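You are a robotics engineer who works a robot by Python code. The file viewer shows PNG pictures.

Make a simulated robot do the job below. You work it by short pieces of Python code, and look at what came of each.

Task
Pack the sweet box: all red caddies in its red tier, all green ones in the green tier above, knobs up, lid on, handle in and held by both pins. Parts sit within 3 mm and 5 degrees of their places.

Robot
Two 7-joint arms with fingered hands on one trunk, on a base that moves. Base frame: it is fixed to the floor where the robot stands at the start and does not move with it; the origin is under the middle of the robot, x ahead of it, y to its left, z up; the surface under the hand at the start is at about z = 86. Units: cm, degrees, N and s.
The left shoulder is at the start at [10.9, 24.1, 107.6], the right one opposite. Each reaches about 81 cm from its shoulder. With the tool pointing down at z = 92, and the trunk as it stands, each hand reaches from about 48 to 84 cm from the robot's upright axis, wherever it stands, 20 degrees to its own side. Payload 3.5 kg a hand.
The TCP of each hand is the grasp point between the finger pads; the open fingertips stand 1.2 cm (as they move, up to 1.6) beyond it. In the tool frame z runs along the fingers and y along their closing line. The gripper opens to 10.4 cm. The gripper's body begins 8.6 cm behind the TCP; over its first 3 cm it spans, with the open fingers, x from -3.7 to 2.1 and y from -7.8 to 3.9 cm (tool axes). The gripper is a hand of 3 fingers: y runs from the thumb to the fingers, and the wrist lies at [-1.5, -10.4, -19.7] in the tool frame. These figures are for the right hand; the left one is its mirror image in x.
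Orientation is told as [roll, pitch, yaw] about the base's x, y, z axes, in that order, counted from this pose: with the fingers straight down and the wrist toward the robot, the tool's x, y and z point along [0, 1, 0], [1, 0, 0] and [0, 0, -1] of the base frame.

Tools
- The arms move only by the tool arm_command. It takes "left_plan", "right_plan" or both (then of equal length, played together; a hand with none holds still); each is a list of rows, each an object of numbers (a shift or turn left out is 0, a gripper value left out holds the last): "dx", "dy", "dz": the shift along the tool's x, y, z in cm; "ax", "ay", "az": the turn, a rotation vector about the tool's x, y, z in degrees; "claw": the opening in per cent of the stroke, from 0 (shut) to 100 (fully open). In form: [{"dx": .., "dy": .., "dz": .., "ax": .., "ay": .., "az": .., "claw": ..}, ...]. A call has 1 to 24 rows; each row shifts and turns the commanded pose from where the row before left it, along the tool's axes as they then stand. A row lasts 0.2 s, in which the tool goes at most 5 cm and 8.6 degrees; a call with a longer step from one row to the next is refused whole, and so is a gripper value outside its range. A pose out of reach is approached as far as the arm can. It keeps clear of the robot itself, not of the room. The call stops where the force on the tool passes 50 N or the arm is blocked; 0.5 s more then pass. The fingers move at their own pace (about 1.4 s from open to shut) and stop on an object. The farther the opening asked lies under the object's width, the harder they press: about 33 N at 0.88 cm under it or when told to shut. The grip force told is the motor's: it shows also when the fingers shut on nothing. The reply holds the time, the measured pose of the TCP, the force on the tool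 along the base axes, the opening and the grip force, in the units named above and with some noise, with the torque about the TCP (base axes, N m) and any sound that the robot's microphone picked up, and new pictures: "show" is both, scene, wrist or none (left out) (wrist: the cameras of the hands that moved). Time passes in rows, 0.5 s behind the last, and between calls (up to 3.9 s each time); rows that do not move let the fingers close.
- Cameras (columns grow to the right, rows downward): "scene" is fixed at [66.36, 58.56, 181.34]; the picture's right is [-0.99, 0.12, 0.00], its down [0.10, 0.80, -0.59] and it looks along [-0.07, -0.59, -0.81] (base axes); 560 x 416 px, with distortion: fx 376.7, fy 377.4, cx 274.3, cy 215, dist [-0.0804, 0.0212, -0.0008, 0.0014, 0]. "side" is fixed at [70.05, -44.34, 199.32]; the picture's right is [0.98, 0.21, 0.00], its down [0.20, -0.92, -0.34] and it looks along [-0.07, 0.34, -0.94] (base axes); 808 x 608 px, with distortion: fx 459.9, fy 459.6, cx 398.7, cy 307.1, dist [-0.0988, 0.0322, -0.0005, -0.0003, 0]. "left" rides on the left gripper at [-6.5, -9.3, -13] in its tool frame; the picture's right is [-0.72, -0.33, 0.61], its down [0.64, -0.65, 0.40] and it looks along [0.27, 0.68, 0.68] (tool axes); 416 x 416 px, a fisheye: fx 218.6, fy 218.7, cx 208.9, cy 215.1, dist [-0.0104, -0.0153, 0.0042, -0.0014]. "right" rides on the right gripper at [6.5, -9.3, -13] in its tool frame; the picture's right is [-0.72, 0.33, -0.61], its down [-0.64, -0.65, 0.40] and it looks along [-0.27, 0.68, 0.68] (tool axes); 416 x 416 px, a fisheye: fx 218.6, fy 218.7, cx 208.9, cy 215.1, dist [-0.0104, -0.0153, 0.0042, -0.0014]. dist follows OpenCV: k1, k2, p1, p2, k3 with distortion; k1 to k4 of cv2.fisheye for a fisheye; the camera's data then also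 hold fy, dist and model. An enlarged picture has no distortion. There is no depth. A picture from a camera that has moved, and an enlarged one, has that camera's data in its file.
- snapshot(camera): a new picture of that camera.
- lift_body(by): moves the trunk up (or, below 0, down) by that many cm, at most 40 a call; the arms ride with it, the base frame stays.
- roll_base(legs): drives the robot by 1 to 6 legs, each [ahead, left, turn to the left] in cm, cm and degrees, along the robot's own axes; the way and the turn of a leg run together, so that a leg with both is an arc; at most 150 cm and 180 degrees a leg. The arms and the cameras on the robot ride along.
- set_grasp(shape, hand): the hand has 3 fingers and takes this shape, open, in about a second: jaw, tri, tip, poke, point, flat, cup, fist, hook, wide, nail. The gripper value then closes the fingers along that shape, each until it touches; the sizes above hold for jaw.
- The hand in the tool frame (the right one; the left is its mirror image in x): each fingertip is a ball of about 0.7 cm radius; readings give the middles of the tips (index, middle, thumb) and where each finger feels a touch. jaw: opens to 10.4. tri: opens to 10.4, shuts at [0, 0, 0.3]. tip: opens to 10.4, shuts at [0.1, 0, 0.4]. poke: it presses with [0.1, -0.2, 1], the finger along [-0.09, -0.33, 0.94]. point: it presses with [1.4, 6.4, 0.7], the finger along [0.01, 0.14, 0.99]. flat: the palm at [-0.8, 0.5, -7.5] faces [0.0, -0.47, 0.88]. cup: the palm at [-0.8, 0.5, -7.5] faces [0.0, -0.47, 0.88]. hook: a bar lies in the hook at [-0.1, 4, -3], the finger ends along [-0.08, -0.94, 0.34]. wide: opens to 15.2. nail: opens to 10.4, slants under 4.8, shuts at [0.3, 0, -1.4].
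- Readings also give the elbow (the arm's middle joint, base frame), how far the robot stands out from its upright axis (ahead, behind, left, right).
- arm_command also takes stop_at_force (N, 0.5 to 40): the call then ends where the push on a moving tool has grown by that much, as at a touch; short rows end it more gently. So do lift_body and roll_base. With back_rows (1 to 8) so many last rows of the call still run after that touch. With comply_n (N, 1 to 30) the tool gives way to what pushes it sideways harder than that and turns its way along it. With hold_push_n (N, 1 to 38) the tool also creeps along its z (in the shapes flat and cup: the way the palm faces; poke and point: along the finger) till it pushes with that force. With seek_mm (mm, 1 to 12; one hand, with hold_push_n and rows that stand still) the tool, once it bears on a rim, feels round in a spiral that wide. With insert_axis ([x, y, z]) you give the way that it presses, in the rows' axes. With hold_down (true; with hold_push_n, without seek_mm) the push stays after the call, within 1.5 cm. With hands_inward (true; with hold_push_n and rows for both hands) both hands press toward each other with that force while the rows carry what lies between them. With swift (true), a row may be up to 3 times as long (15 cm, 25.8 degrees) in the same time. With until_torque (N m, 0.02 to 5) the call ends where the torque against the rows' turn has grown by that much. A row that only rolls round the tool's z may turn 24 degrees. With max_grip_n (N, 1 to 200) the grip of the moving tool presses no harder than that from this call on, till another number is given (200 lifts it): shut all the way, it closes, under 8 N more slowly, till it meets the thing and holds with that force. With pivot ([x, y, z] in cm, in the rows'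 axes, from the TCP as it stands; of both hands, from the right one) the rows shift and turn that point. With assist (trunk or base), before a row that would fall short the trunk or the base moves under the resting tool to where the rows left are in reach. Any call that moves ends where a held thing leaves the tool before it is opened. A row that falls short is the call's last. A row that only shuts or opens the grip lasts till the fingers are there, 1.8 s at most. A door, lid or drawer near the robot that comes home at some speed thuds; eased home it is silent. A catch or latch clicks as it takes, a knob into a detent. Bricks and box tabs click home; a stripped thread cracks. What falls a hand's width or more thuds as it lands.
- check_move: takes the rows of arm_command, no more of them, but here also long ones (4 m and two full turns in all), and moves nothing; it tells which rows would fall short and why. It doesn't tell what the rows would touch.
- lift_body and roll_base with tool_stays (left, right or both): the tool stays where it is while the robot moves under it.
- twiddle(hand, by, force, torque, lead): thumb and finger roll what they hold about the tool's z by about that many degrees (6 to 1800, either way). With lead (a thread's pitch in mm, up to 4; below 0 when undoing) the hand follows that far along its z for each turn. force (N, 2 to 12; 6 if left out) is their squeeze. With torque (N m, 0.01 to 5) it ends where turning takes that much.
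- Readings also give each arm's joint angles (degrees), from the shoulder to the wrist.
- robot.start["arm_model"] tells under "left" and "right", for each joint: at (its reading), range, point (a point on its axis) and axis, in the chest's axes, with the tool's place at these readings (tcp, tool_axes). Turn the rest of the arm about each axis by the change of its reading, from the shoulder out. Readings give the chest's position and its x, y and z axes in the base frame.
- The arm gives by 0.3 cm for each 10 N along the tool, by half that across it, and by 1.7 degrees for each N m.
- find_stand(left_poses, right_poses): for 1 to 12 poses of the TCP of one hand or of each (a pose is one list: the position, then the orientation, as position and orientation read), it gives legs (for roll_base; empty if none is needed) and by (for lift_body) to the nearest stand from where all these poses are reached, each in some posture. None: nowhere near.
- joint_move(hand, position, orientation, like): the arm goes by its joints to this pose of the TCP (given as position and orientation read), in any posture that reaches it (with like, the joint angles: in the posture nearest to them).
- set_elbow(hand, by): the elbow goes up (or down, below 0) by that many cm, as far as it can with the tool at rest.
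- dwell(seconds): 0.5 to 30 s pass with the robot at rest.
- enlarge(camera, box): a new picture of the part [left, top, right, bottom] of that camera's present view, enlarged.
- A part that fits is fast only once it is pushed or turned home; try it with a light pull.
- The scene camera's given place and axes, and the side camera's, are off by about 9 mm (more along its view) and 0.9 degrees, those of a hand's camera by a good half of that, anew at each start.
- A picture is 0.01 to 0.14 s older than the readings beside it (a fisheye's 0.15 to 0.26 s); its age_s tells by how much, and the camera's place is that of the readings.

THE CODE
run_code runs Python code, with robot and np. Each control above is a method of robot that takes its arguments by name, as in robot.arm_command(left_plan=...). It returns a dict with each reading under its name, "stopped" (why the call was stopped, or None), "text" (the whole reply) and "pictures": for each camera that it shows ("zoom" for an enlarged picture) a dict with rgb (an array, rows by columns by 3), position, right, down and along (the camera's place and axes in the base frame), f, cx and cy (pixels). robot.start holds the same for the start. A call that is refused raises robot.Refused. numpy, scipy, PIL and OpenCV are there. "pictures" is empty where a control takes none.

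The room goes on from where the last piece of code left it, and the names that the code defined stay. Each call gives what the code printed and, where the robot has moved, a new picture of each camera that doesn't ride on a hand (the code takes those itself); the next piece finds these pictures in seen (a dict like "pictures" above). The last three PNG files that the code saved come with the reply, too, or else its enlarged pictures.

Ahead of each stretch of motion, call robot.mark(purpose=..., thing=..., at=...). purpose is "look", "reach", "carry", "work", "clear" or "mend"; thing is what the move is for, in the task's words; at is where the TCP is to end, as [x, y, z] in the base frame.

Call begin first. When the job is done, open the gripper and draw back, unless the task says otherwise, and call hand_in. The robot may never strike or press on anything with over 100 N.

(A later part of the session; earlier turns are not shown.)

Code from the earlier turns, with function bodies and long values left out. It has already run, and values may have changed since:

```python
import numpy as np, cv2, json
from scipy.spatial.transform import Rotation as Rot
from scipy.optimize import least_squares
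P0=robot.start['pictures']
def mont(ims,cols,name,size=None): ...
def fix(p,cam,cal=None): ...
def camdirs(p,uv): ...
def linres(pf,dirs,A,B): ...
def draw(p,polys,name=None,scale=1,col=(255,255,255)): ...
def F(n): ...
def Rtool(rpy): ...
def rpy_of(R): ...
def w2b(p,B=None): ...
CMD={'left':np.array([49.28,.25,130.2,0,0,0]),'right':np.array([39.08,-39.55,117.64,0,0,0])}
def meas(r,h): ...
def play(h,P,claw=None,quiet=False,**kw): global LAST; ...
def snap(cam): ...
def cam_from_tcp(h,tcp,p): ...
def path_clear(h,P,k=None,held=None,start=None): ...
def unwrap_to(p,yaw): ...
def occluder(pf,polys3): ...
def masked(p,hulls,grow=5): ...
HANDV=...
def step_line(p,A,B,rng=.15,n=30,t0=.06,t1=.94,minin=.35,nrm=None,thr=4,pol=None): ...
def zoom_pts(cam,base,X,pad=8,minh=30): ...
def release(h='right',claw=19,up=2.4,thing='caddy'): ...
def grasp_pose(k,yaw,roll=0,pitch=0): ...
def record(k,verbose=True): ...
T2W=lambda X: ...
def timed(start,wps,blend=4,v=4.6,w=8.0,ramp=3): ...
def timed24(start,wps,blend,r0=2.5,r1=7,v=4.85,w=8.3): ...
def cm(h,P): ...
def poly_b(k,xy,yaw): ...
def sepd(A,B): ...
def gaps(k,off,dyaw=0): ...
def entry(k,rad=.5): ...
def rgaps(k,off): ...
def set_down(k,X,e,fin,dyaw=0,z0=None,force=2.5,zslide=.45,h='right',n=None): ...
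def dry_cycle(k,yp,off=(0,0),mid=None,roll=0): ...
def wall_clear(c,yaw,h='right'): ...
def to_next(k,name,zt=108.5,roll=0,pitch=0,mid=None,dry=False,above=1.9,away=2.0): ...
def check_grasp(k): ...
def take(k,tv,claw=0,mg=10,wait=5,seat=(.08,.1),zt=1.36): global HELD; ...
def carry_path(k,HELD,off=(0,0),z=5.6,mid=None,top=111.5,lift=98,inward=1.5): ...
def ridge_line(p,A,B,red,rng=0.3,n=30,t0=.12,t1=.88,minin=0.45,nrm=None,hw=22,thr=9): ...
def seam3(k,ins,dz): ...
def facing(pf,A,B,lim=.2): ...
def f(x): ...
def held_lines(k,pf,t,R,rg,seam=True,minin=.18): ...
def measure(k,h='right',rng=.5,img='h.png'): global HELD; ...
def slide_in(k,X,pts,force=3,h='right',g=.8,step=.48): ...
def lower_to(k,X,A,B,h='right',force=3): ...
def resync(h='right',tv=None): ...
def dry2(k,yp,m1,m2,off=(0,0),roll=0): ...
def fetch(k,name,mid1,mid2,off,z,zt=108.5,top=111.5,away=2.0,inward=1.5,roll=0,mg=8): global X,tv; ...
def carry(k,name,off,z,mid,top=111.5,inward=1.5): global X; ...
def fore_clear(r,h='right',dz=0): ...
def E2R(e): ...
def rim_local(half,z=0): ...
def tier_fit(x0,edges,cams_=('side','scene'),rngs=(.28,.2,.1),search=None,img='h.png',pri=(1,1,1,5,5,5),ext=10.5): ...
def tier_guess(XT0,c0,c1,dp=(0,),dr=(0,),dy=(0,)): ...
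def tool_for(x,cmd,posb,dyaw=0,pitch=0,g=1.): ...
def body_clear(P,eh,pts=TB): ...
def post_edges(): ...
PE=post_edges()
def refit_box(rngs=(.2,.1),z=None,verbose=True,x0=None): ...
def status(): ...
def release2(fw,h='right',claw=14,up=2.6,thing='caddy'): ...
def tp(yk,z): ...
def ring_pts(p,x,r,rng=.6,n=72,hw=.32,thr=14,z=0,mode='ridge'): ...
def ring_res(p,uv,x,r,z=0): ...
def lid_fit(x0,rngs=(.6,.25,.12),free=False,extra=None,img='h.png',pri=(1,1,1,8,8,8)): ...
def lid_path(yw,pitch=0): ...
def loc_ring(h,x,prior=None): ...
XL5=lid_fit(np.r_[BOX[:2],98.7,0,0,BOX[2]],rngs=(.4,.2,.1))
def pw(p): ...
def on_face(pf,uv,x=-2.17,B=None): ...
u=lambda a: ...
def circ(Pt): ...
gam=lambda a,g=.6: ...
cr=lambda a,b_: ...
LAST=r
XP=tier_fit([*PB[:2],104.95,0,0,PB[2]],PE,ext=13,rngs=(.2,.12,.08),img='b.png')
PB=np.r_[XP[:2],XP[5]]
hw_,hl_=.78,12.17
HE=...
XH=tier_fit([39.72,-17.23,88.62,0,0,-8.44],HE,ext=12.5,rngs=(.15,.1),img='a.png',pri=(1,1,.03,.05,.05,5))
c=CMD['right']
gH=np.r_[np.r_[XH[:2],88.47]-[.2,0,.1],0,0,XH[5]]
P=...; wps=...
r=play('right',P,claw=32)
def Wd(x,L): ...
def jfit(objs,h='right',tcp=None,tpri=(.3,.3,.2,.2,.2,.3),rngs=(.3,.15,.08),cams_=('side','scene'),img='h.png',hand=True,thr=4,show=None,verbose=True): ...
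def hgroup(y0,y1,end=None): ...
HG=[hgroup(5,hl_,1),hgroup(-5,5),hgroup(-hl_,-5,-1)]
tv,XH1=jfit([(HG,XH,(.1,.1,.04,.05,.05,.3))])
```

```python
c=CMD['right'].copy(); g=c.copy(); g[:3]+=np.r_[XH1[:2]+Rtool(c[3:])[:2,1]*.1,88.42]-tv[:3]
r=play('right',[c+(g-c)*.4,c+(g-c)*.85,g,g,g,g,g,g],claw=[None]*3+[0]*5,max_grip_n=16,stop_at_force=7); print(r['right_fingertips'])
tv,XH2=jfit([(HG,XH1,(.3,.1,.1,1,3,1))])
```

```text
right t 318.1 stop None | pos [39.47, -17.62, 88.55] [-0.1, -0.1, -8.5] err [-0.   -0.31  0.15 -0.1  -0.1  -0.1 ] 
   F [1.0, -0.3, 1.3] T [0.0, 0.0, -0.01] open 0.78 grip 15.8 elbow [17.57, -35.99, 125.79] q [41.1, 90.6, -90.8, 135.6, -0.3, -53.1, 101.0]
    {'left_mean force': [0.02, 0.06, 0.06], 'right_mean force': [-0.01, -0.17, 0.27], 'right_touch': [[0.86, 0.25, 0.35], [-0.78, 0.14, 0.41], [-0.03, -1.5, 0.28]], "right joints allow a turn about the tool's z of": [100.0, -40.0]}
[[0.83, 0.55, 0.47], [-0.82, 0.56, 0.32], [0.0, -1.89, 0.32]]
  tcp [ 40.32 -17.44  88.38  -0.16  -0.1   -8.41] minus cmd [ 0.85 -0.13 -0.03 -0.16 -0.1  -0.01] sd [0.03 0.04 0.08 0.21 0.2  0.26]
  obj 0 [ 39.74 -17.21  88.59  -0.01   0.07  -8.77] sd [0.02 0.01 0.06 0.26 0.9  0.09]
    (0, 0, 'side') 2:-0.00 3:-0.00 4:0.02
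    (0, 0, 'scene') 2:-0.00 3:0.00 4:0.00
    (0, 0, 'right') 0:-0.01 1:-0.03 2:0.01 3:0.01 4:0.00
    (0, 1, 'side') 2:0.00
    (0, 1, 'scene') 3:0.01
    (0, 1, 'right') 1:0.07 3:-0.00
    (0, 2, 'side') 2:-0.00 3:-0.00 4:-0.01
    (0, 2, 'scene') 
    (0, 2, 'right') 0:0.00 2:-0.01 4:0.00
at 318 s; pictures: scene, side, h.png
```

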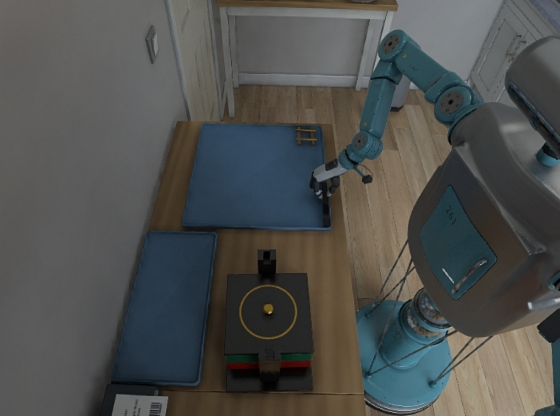

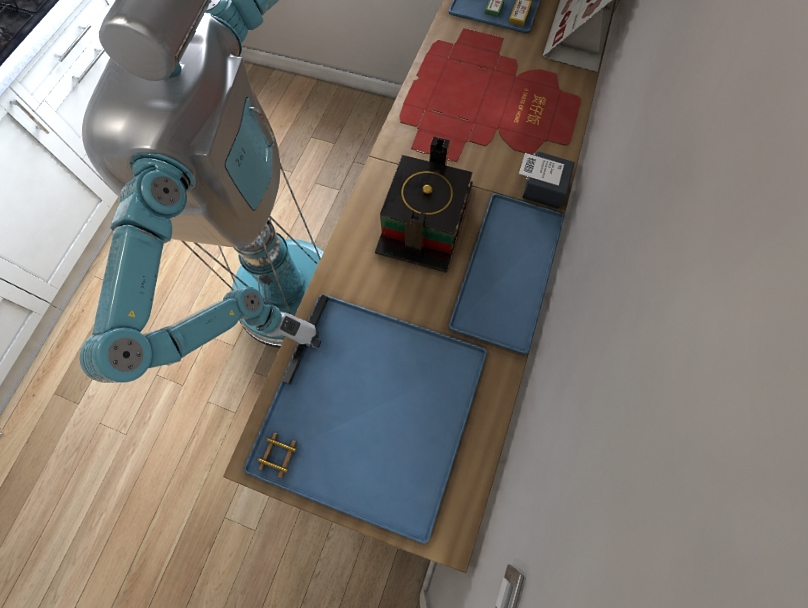

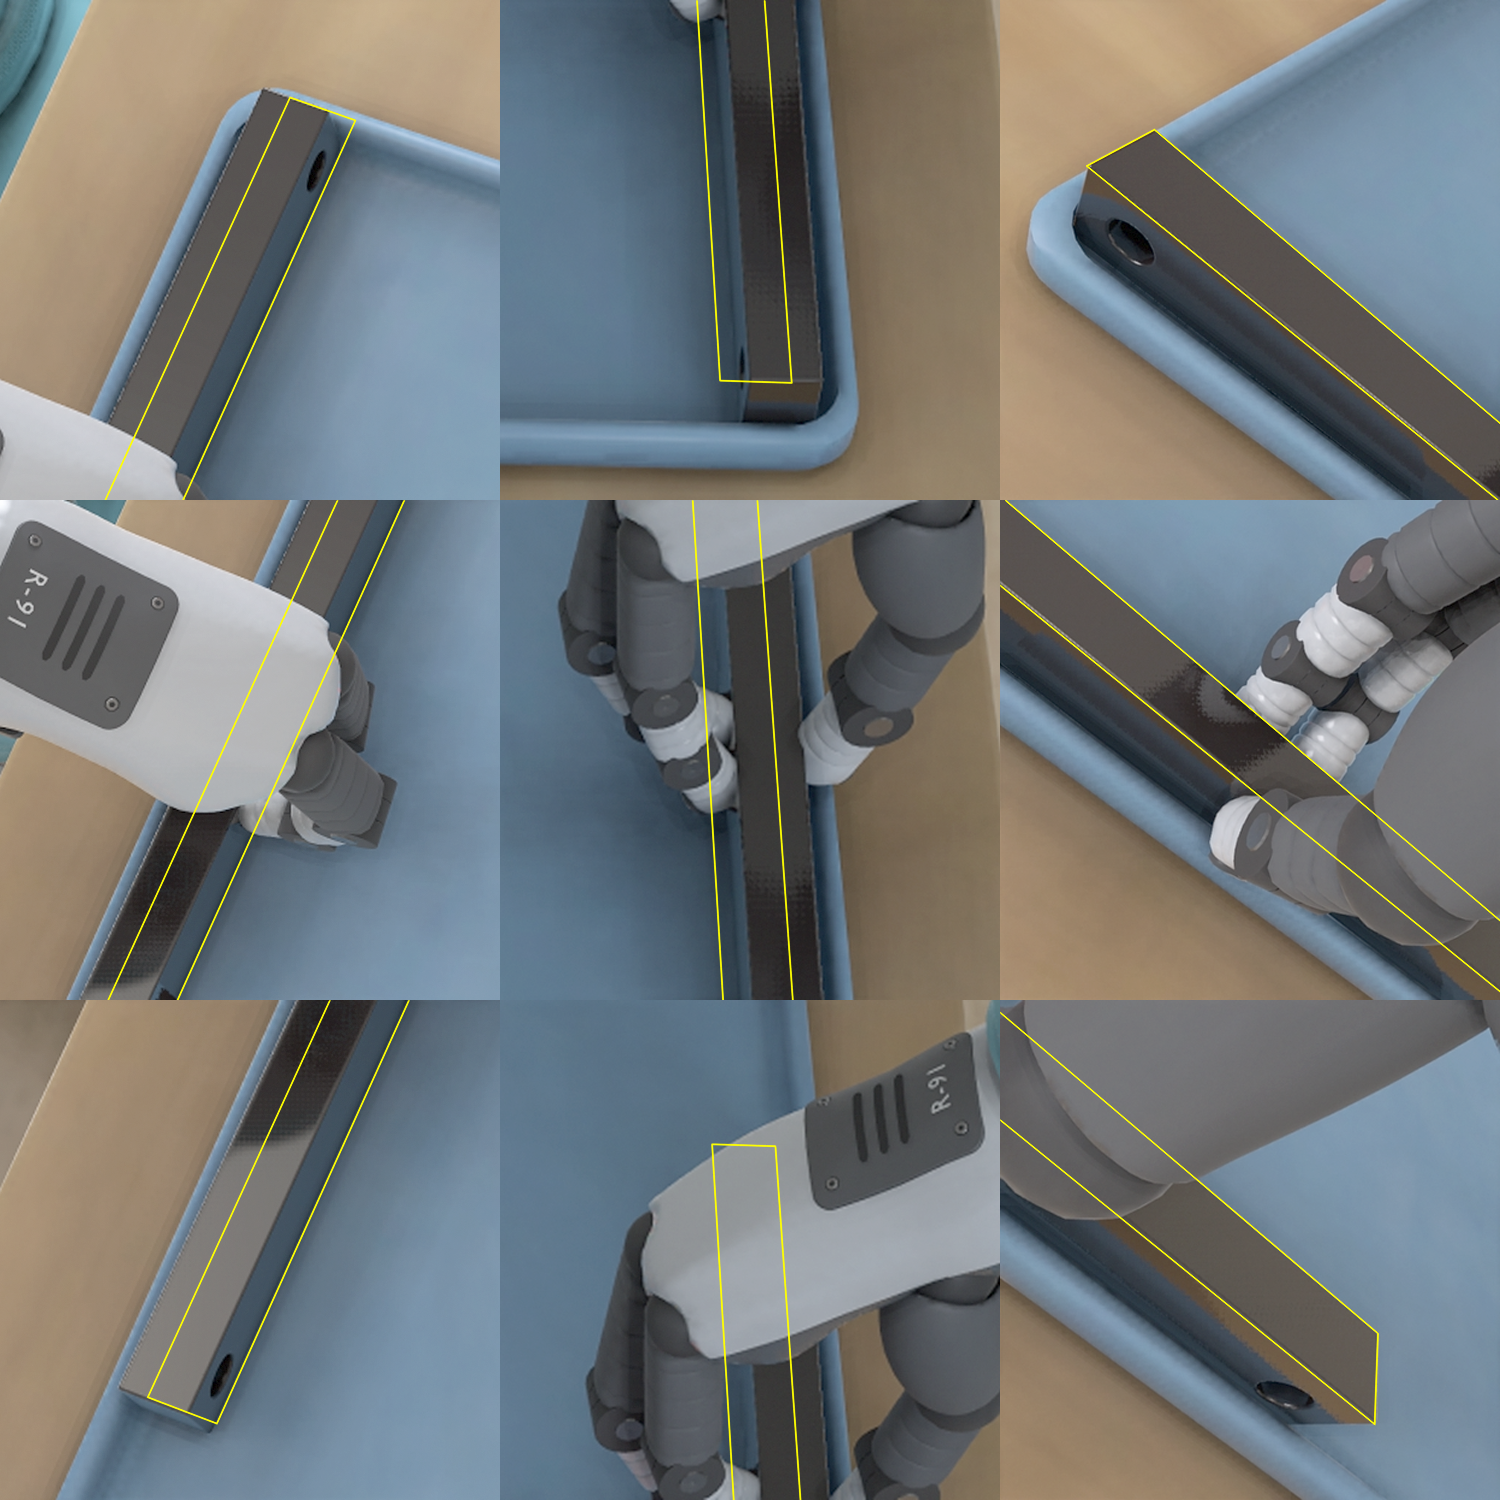

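```python
x0=XH1.copy(); x0[:2]-=Rtool([0,0,-8.5])[:2,1]*.6
tv,XH2=jfit([(HG,x0,(.3,.1,.1,1,3,1))],rngs=(.2,.12,.08))
c=CMD['right'].copy()
def hold_of(x,cmd): R=Rtool(cmd[3:]); return (R.T@(x[:3]-cmd[:3]),R.T@E2R(x[3:]))
def tool_to(x,cmd,posb,dyaw=0,tilt=(0,0),g=1.):
    """tool pose that puts the held thing (now at x) at posb of the posts' frame; tilt=(roll about its x, pitch about its y)"""
    eh=hold_of(x,cmd); Rn=E2R([x[3]*(1-g)+tilt[0]*g,x[4]*(1-g)+tilt[1]*g,PB[2]+dyaw])@eh[1].T
    return unwrap_to(np.r_[pw(posb)[0]-Rn@eh[0],rpy_of(Rn)],cmd[5]),eh
HB=np.array([[sx*hw_,y_,z_] for sx in (-1,1) for y_ in np.linspace(-hl_,hl_,25) for z_ in (0,-2.15)])
H,eh=tool_to(XH2,c,[0,0,108.8])
wps=[c+[.1,0,3.2,0,0,0],[47,-15,97,0,0,-8],[58,2,111.5,0,0,-6],[H[0],H[1]-2,111,*H[3:]],H]
P=timed(c,wps,[1.5,8,10,2],v=4.2,ramp=(5,5)); print(len(P),H,cm('right',P),body_clear(P,eh,HB))
```

```text
tcp [ 39.67 -17.33  88.36  -0.13  -0.09  -8.53] minus cmd [ 0.2  -0.02 -0.04 -0.13 -0.09 -0.12] sd [0.03 0.04 0.08 0.2  0.2  0.24]
  obj 0 [ 39.07 -17.11  88.57   0.05  -0.18  -8.86] sd [0.02 0.02 0.06 0.25 0.85 0.09]
    (0, 0, 'side') 1:-0.02 2:-0.03 3:0.04 4:0.01
    (0, 0, 'scene') 0:0.04 1:-0.05 2:0.00 3:0.01 4:0.00
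    (0, 0, 'right') 0:-0.00 1:-0.02 2:0.01 3:0.01 4:0.00
    (0, 1, 'side') 0:0.06 2:-0.01
    (0, 1, 'scene') 0:-0.04 1:-0.05 3:0.02
    (0, 1, 'right') 1:0.03 3:0.00
    (0, 2, 'side') 1:0.05 2:-0.00 3:-0.00 4:-0.01
    (0, 2, 'scene') 
    (0, 2, 'right') 0:0.00 2:-0.01 4:-0.00
19 [ 62.64  24.16 108.63  -0.05   0.18  -4.8 ] every row is in reach 1.65
at 318 s; pictures: scene, side, h.png
```

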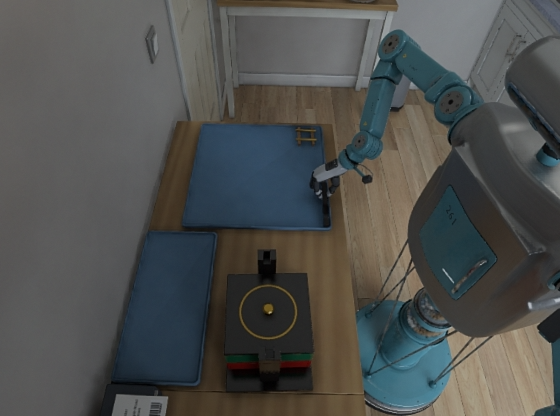

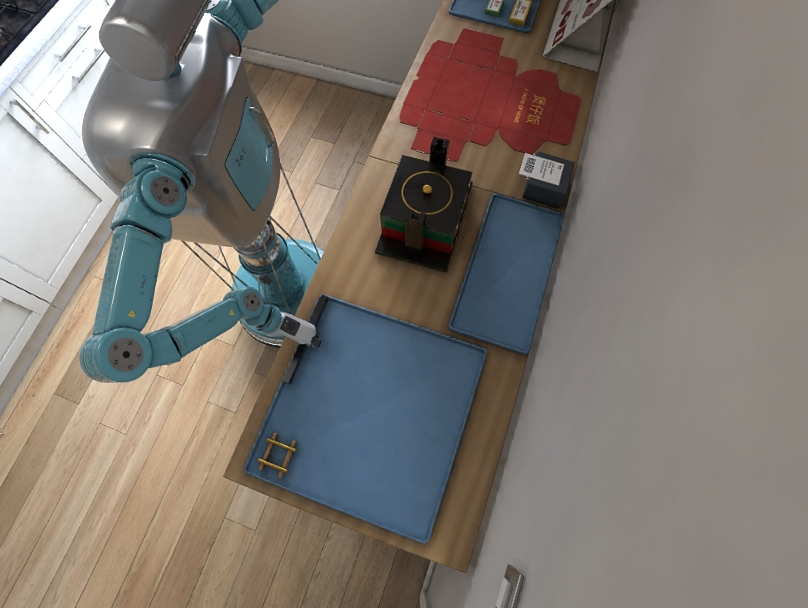

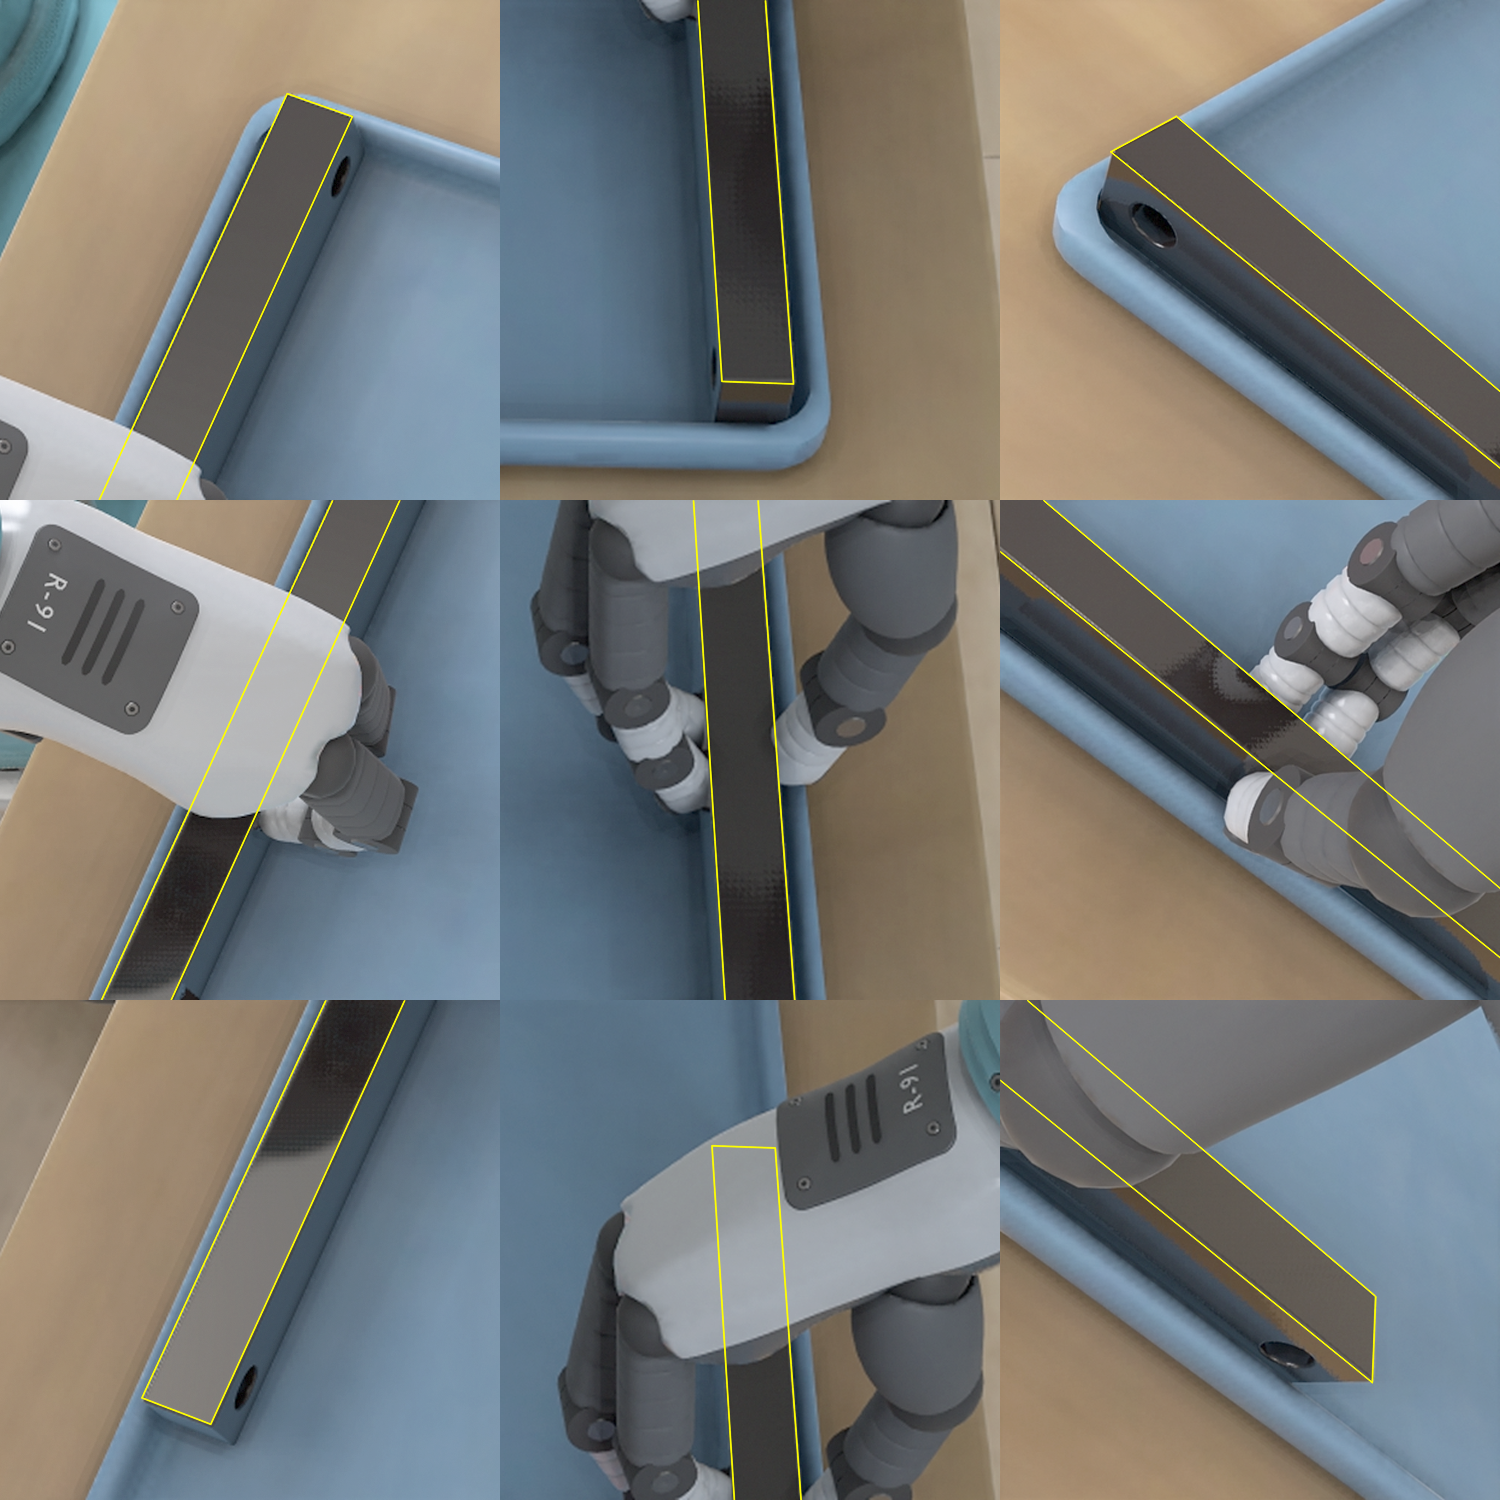

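```python
robot.mark(purpose='carry',thing='handle',at=[float(H[0]),float(H[1]),104.7])
r=play('right',P); print(r['right_fingertips'])
def pgroup(s):
    E_=[]
    for sx in (-1,1):
        Q=np.array([[sx*.87,s*10.1,0],[sx*2.17,s*10.1,0],[sx*2.17,s*12.76,0],[sx*.87,s*12.76,0]]); E_+=[Q[[i,(i+1)%4]] for i in range(4)]
    return E_
PG=[pgroup(1),pgroup(-1)]
def pred(eh,cmd): R=Rtool(cmd[3:]); return np.r_[cmd[:3]+R@eh[0],Rot.from_matrix(R@eh[1]).as_euler('xyz',degrees=True)]
x0=pred(eh,CMD['right'])
tv,XH3=jfit([(HG,x0,(.5,.3,.3,3,5,3))],rngs=(.5,.3,.15,.08)); print(w2b(XH3[:3],PB),XH3[5]-PB[2])
```

```text
right t 322.3 stop None | pos [62.81, 24.24, 108.62] [0.0, -0.1, -4.9] err [ 0.17  0.08 -0.01  0.05 -0.28 -0.1 ] 
   F [0.1, 0.4, 0.3] T [-0.02, -0.01, -0.02] open 0.73 grip 15.9 elbow [43.7, -2.91, 123.88] q [85.8, 3.8, -77.3, 78.5, 42.1, -93.8, 78.2]
    {'right_touch': [[0.81, 0.18, 0.36], [-0.85, 0.22, 0.3], [-0.08, -1.41, 0.26]], "right joints allow a turn about the tool's z of": [50.0, -110.0]}
[[0.83, 0.55, 0.47], [-1.0, 0.6, 0.41], [0.0, -1.89, 0.32]]
  tcp [ 63.05  24.15 108.63  -0.04  -0.09  -4.86] minus cmd [ 0.41 -0.02 -0.    0.01 -0.27 -0.06] sd [0.03 0.04 0.04 0.19 0.2  0.18]
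  obj 0 [ 62.4   24.34 108.8    0.98  -0.03  -5.28] sd [0.01 0.02 0.03 0.11 1.12 0.05]
    (0, 0, 'side') 3:0.05 4:-0.01
    (0, 0, 'scene') 0:-0.01 1:-0.01 2:-0.01 3:0.01 4:-0.01
    (0, 0, 'right') 0:-0.02 1:0.05 2:0.06 3:-0.00 4:0.00
    (0, 1, 'side') 0:0.02 2:0.04
    (0, 1, 'scene') 1:-0.02 3:-0.01
    (0, 1, 'right') 1:-0.01
    (0, 2, 'side') 0:-0.00 1:0.01 2:-0.00 3:0.01 4:0.01
    (0, 2, 'scene') 2:-0.02 4:0.02
    (0, 2, 'right') 2:0.00 4:-0.00
[[  0.16   0.01 108.8 ]] -0.02355502788647712
at 322 s; pictures: scene, side, h.png
```

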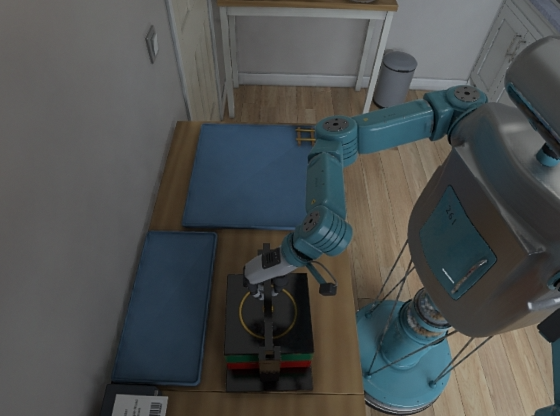

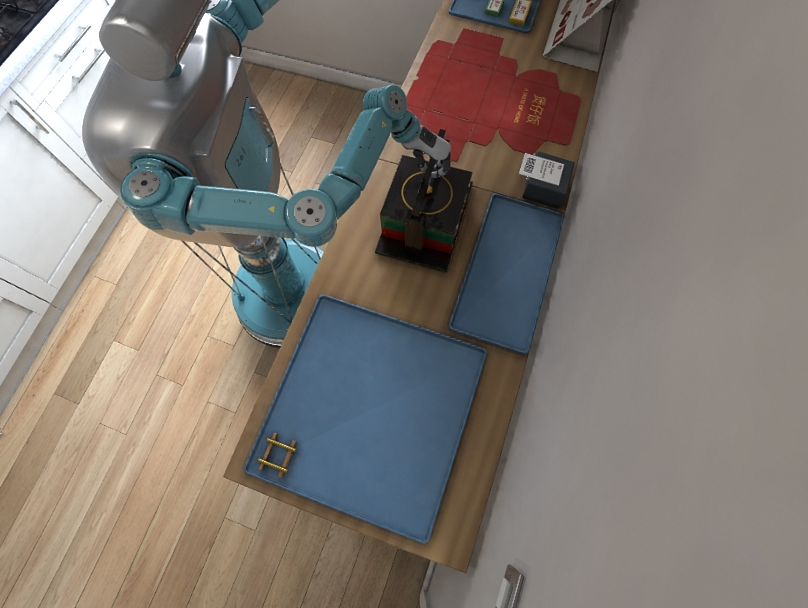

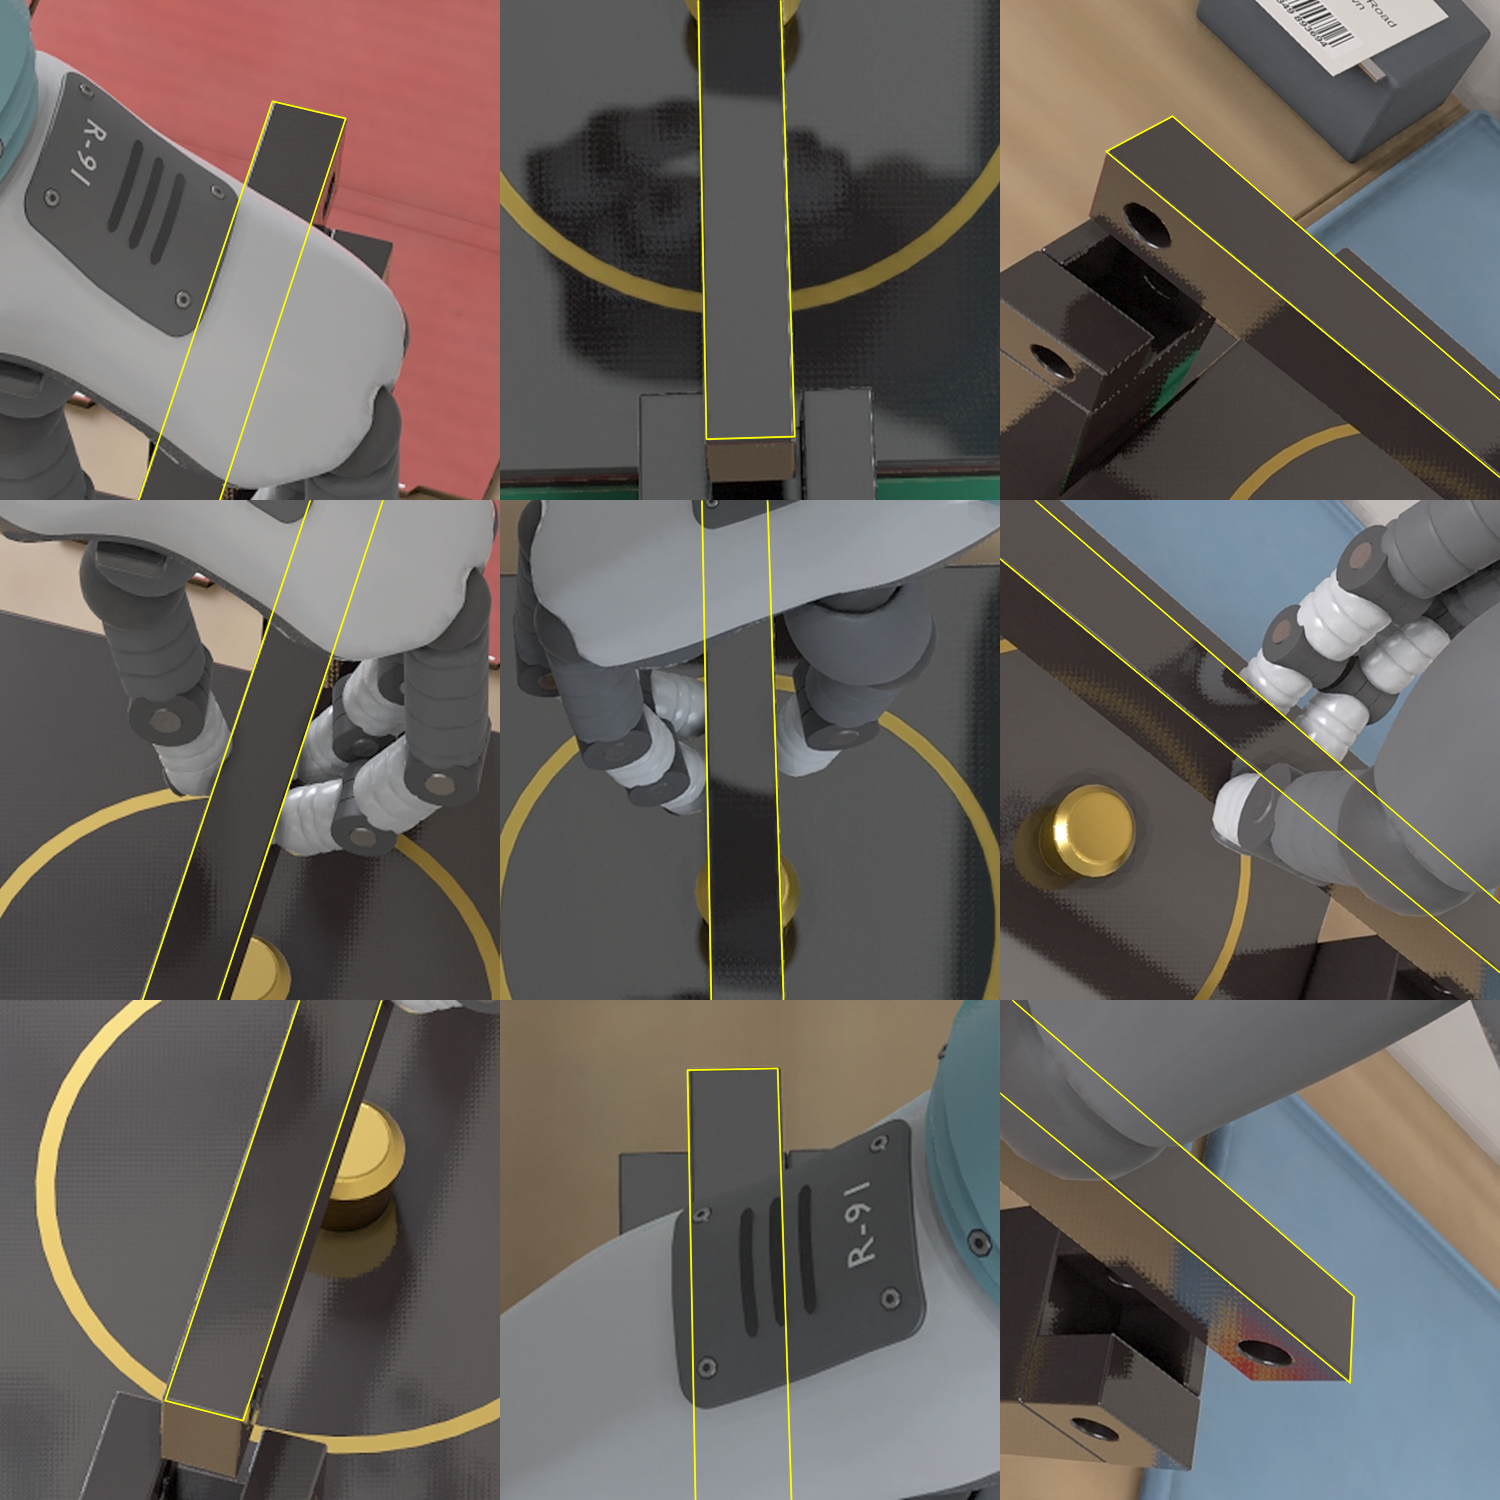

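```python
c=CMD['right'].copy()
A_,eh=tool_to(XH3,c,[0,.1,107.5],tilt=(1.0,0),g=0)
r=play('right',np.array([c+(A_-c)*.45,c+(A_-c)*.85,A_]),stop_at_force=3)
hh_=2.15
def hgroup2(y0,y1,s):
    E_=hgroup(y0,y1,s); E_+=[np.array([[sx*hw_,s*hl_,0],[sx*hw_,s*hl_,-hh_]]) for sx in (-1,1)]+[np.array([[-hw_,s*hl_,-hh_],[hw_,s*hl_,-hh_]]),np.array([[-hw_,y0,-hh_],[-hw_,y1,-hh_]])]
    return E_
HG2=[hgroup2(7,hl_,1),hgroup2(-hl_,-7,-1)]
x0=pred(eh,CMD['right'])
tv,XH4,XP1=jfit([(HG2,x0,(.3,.3,.3,2,3,2)),(PG,XP,(.05,.05,.03,.05,.05,.1))],rngs=(.2,.12,.08),show=lambda v:v[0]==1); print(w2b(XH4[:3],np.r_[XP1[:2],XP1[5]]),XH4[5]-XP1[5])
```

```text
right t 323.3 stop None | pos [62.56, 24.22, 107.43] [0.1, -0.2, -4.9] err [ 0.08 -0.05  0.1   0.15 -0.38 -0.12] 
   F [0.1, -0.2, -0.6] T [0.02, -0.01, 0.01] open 0.73 grip 16.2 elbow [43.44, -2.69, 123.39] q [84.5, 3.9, -77.9, 78.9, 41.0, -93.0, 79.0]
    {'right_touch': [[0.96, 0.29, 0.47], [-0.89, 0.19, 0.4], [-0.14, -1.4, 0.35]], "right joints allow a turn about the tool's z of": [50.0, -110.0]}
  tcp [ 62.92  24.22 107.52   0.09  -0.11  -4.78] minus cmd [ 0.43 -0.05  0.19  0.14 -0.29 -0.01] sd [0.02 0.03 0.03 0.17 0.24 0.11]
  obj 0 [ 62.32  24.42 107.64   1.06   1.29  -5.29] sd [0.01 0.02 0.02 0.1  0.42 0.04]
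  obj 1 [ 62.26  24.37 104.98  -0.12   0.11  -5.22] sd [0.01 0.01 0.02 0.05 0.05 0.04]
    (0, 0, 'side') 1:0.07 3:0.03 4:-0.00 5:0.00 6:0.01
    (0, 0, 'scene') 0:-0.01 1:-0.01 2:0.00 3:-0.03 4:-0.04 5:0.01 6:0.07 7:0.08 8:-0.01
    (0, 0, 'right') 0:-0.02 1:0.02 2:0.02 3:-0.01 4:-0.01 5:0.00 8:-0.00
    (0, 1, 'side') 0:0.00 1:0.02 2:-0.00 3:0.01 4:0.02 5:-0.00 6:0.05 7:0.00
    (0, 1, 'scene') 2:0.04 4:-0.01 5:-0.05 6:0.00
    (0, 1, 'right') 0:-0.05 1:-0.01 2:0.02 4:0.04 5:0.00 8:0.03
    (1, 0, 'side') 
    (1, 0, 'scene') 0:-0.00 1:-0.01 2:0.01 3:0.06 4:-0.01 5:-0.03 6:-0.02 7:-0.02
    (1, 0, 'right') 0:-0.07 1:0.00 2:0.01 3:-0.01
    (1, 1, 'side') 0:0.01 1:-0.01 2:-0.02 3:-0.07 4:-0.02 5:-0.02 6:0.02 7:0.01
    (1, 1, 'scene') 5:0.00 6:-0.01
    (1, 1, 'right') 0:0.03 1:0.03 2:-0.01 3:0.01 7:-0.00
[[  0.05   0.05 107.64]] -0.07810812415953539
at 323 s; pictures: scene, side, h.png
```

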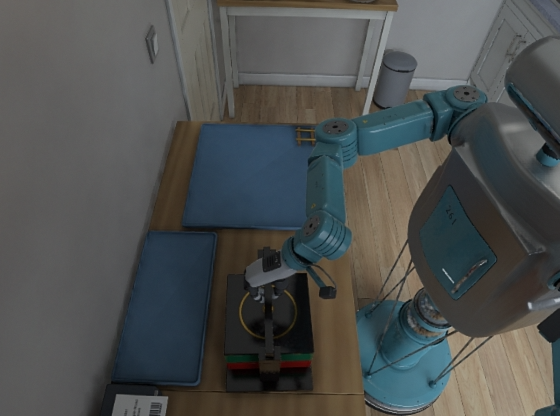

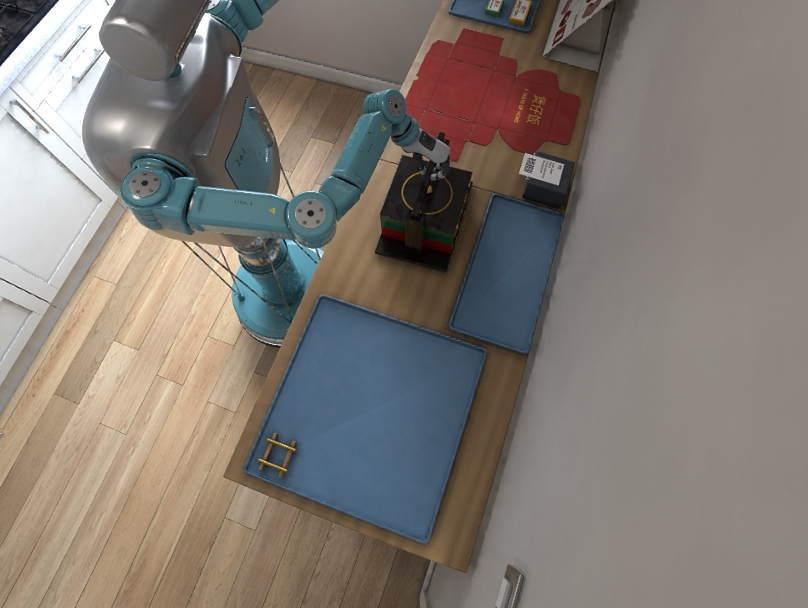

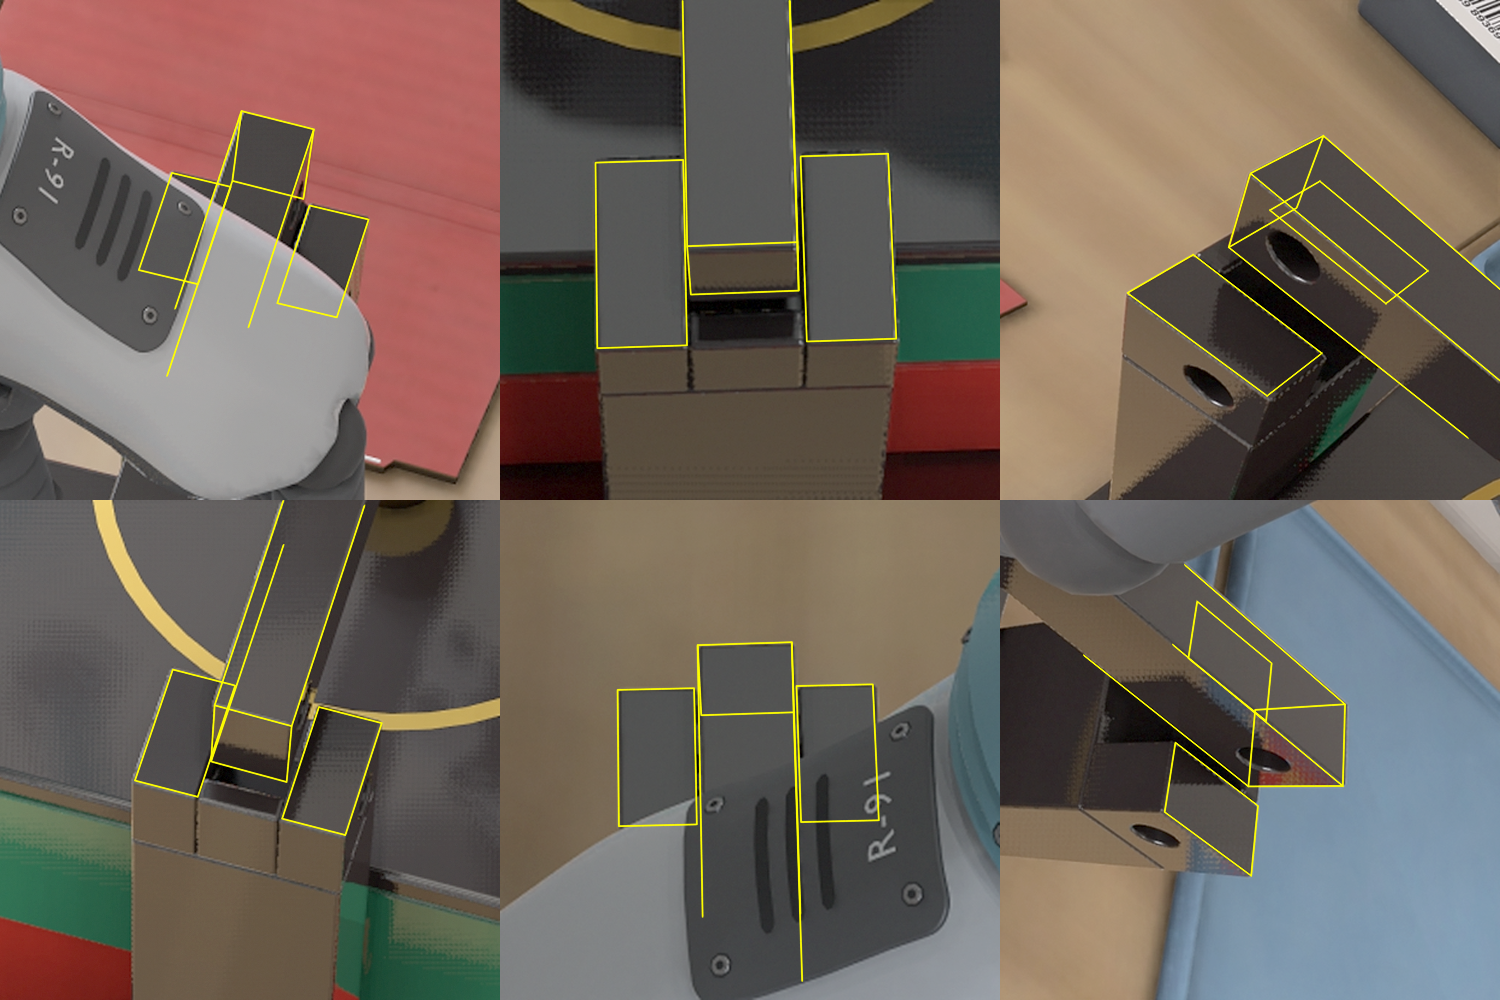

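```python
XP=XP1; PB=np.r_[XP[:2],XP[5]]; c=CMD['right'].copy()
A_,eh=tool_to(XH4,c,[.02,.0,107.2],dyaw=0,g=0); B_,_=tool_to(XH4,c,[.02,-.02,106.6],g=0); C_,_=tool_to(XH4,c,[0,0,105.3],g=.8); D_,_=tool_to(XH4,c,[0,0,104.75],g=.8)
P=np.array([A_,(A_+B_)/2,B_,B_+(C_-B_)/3,B_+(C_-B_)*2/3,C_,(C_+D_)/2,D_]); r=play('right',P,stop_at_force=3.5)
x0=pred(eh,meas(r,'right')-[.08,-.05,.1,.15,-.38,-.12])
tv,XH5,XP1=jfit([(HG,x0,(.3,.3,.3,2,3,2)),(PG,XP,(.1,.1,.03,.05,.05,.3))],rngs=(.15,.1,.06),show=lambda v:v[0]==1); print(w2b(XH5[:3],np.r_[XP1[:2],XP1[5]]),XH5[5]-XP1[5])
```

```text
right t 325.7 stop stopped in row 8 (right hand): the force on the tool changed by as much as was asked; the commanded pose now lies on the row's line, as far along as the tool got | pos [62.48, 24.04, 104.95] [-0.9, -0.8, -5.0] err [ 0.05 -0.17  0.5   0.01  0.05 -0.32] 
   F [0.3, -0.6, 0.7] T [-0.01, 0.04, -0.03] open 0.73 grip 16.2 elbow [43.38, -2.34, 122.23] q [82.9, 3.8, -80.8, 78.6, 39.5, -91.1, 80.6]
    {'right_touch': [[0.87, 0.14, 0.37], [-0.88, 0.19, 0.26], [0.0, -1.33, 0.33]], "right joints allow a turn about the tool's z of": [50.0, -110.0], 'stopped in row 8 (right hand)': "the force on the tool changed by as much as was asked; the commanded pose now lies on the row's line, as far along as the tool got"}
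  tcp [ 62.88  24.22 104.85  -0.85  -0.7   -4.82] minus cmd [ 0.4   0.18 -0.1   0.05  0.1   0.18] sd [0.03 0.03 0.03 0.18 0.24 0.16]
  obj 0 [ 62.22  24.36 105.06   0.23  -2.09  -5.19] sd [0.01 0.02 0.03 0.14 1.56 0.06]
  obj 1 [ 62.27  24.39 105.01  -0.06   0.1   -5.29] sd [0.01 0.01 0.01 0.05 0.05 0.04]
    (0, 0, 'side') 3:0.01 4:-0.04
    (0, 0, 'scene') 0:-0.03 1:-0.01 2:0.03 3:-0.05
    (0, 0, 'right') 0:-0.03 1:0.03 2:0.01 3:-0.05 4:0.00
    (0, 1, 'side') 0:0.02
    (0, 1, 'scene') 1:0.00 3:0.01
    (0, 1, 'right') 1:-0.03
    (0, 2, 'side') 0:-0.02 1:0.02 2:-0.02 3:0.01 4:0.00
    (0, 2, 'scene') 0:-0.02 2:-0.05 4:0.09
    (0, 2, 'right') 0:0.02 1:-0.00 2:0.02 4:-0.01
    (1, 0, 'side') 1:0.01 2:0.00 3:0.01 5:-0.01 6:0.01 7:0.06
    (1, 0, 'scene') 0:0.01 1:-0.03 2:0.02 3:-0.02 4:-0.01 5:-0.01 6:-0.02 7:0.01
    (1, 0, 'right') 1:0.02 2:0.00 3:0.02 5:0.01 6:0.00
    (1, 1, 'side') 0:-0.02 1:-0.01 2:0.01 3:0.03 4:-0.01 5:-0.02 6:-0.00 7:-0.03
    (1, 1, 'scene') 1:0.06 2:-0.00 3:-0.01 4:-0.06 5:-0.00 6:-0.00 7:-0.02
    (1, 1, 'right') 0:0.03 1:0.02 2:0.01 3:0.02 6:-0.01 7:-0.07
[[ -0.06  -0.03 105.06]] 0.10564646856963478
at 326 s; pictures: scene, side, h.png
```

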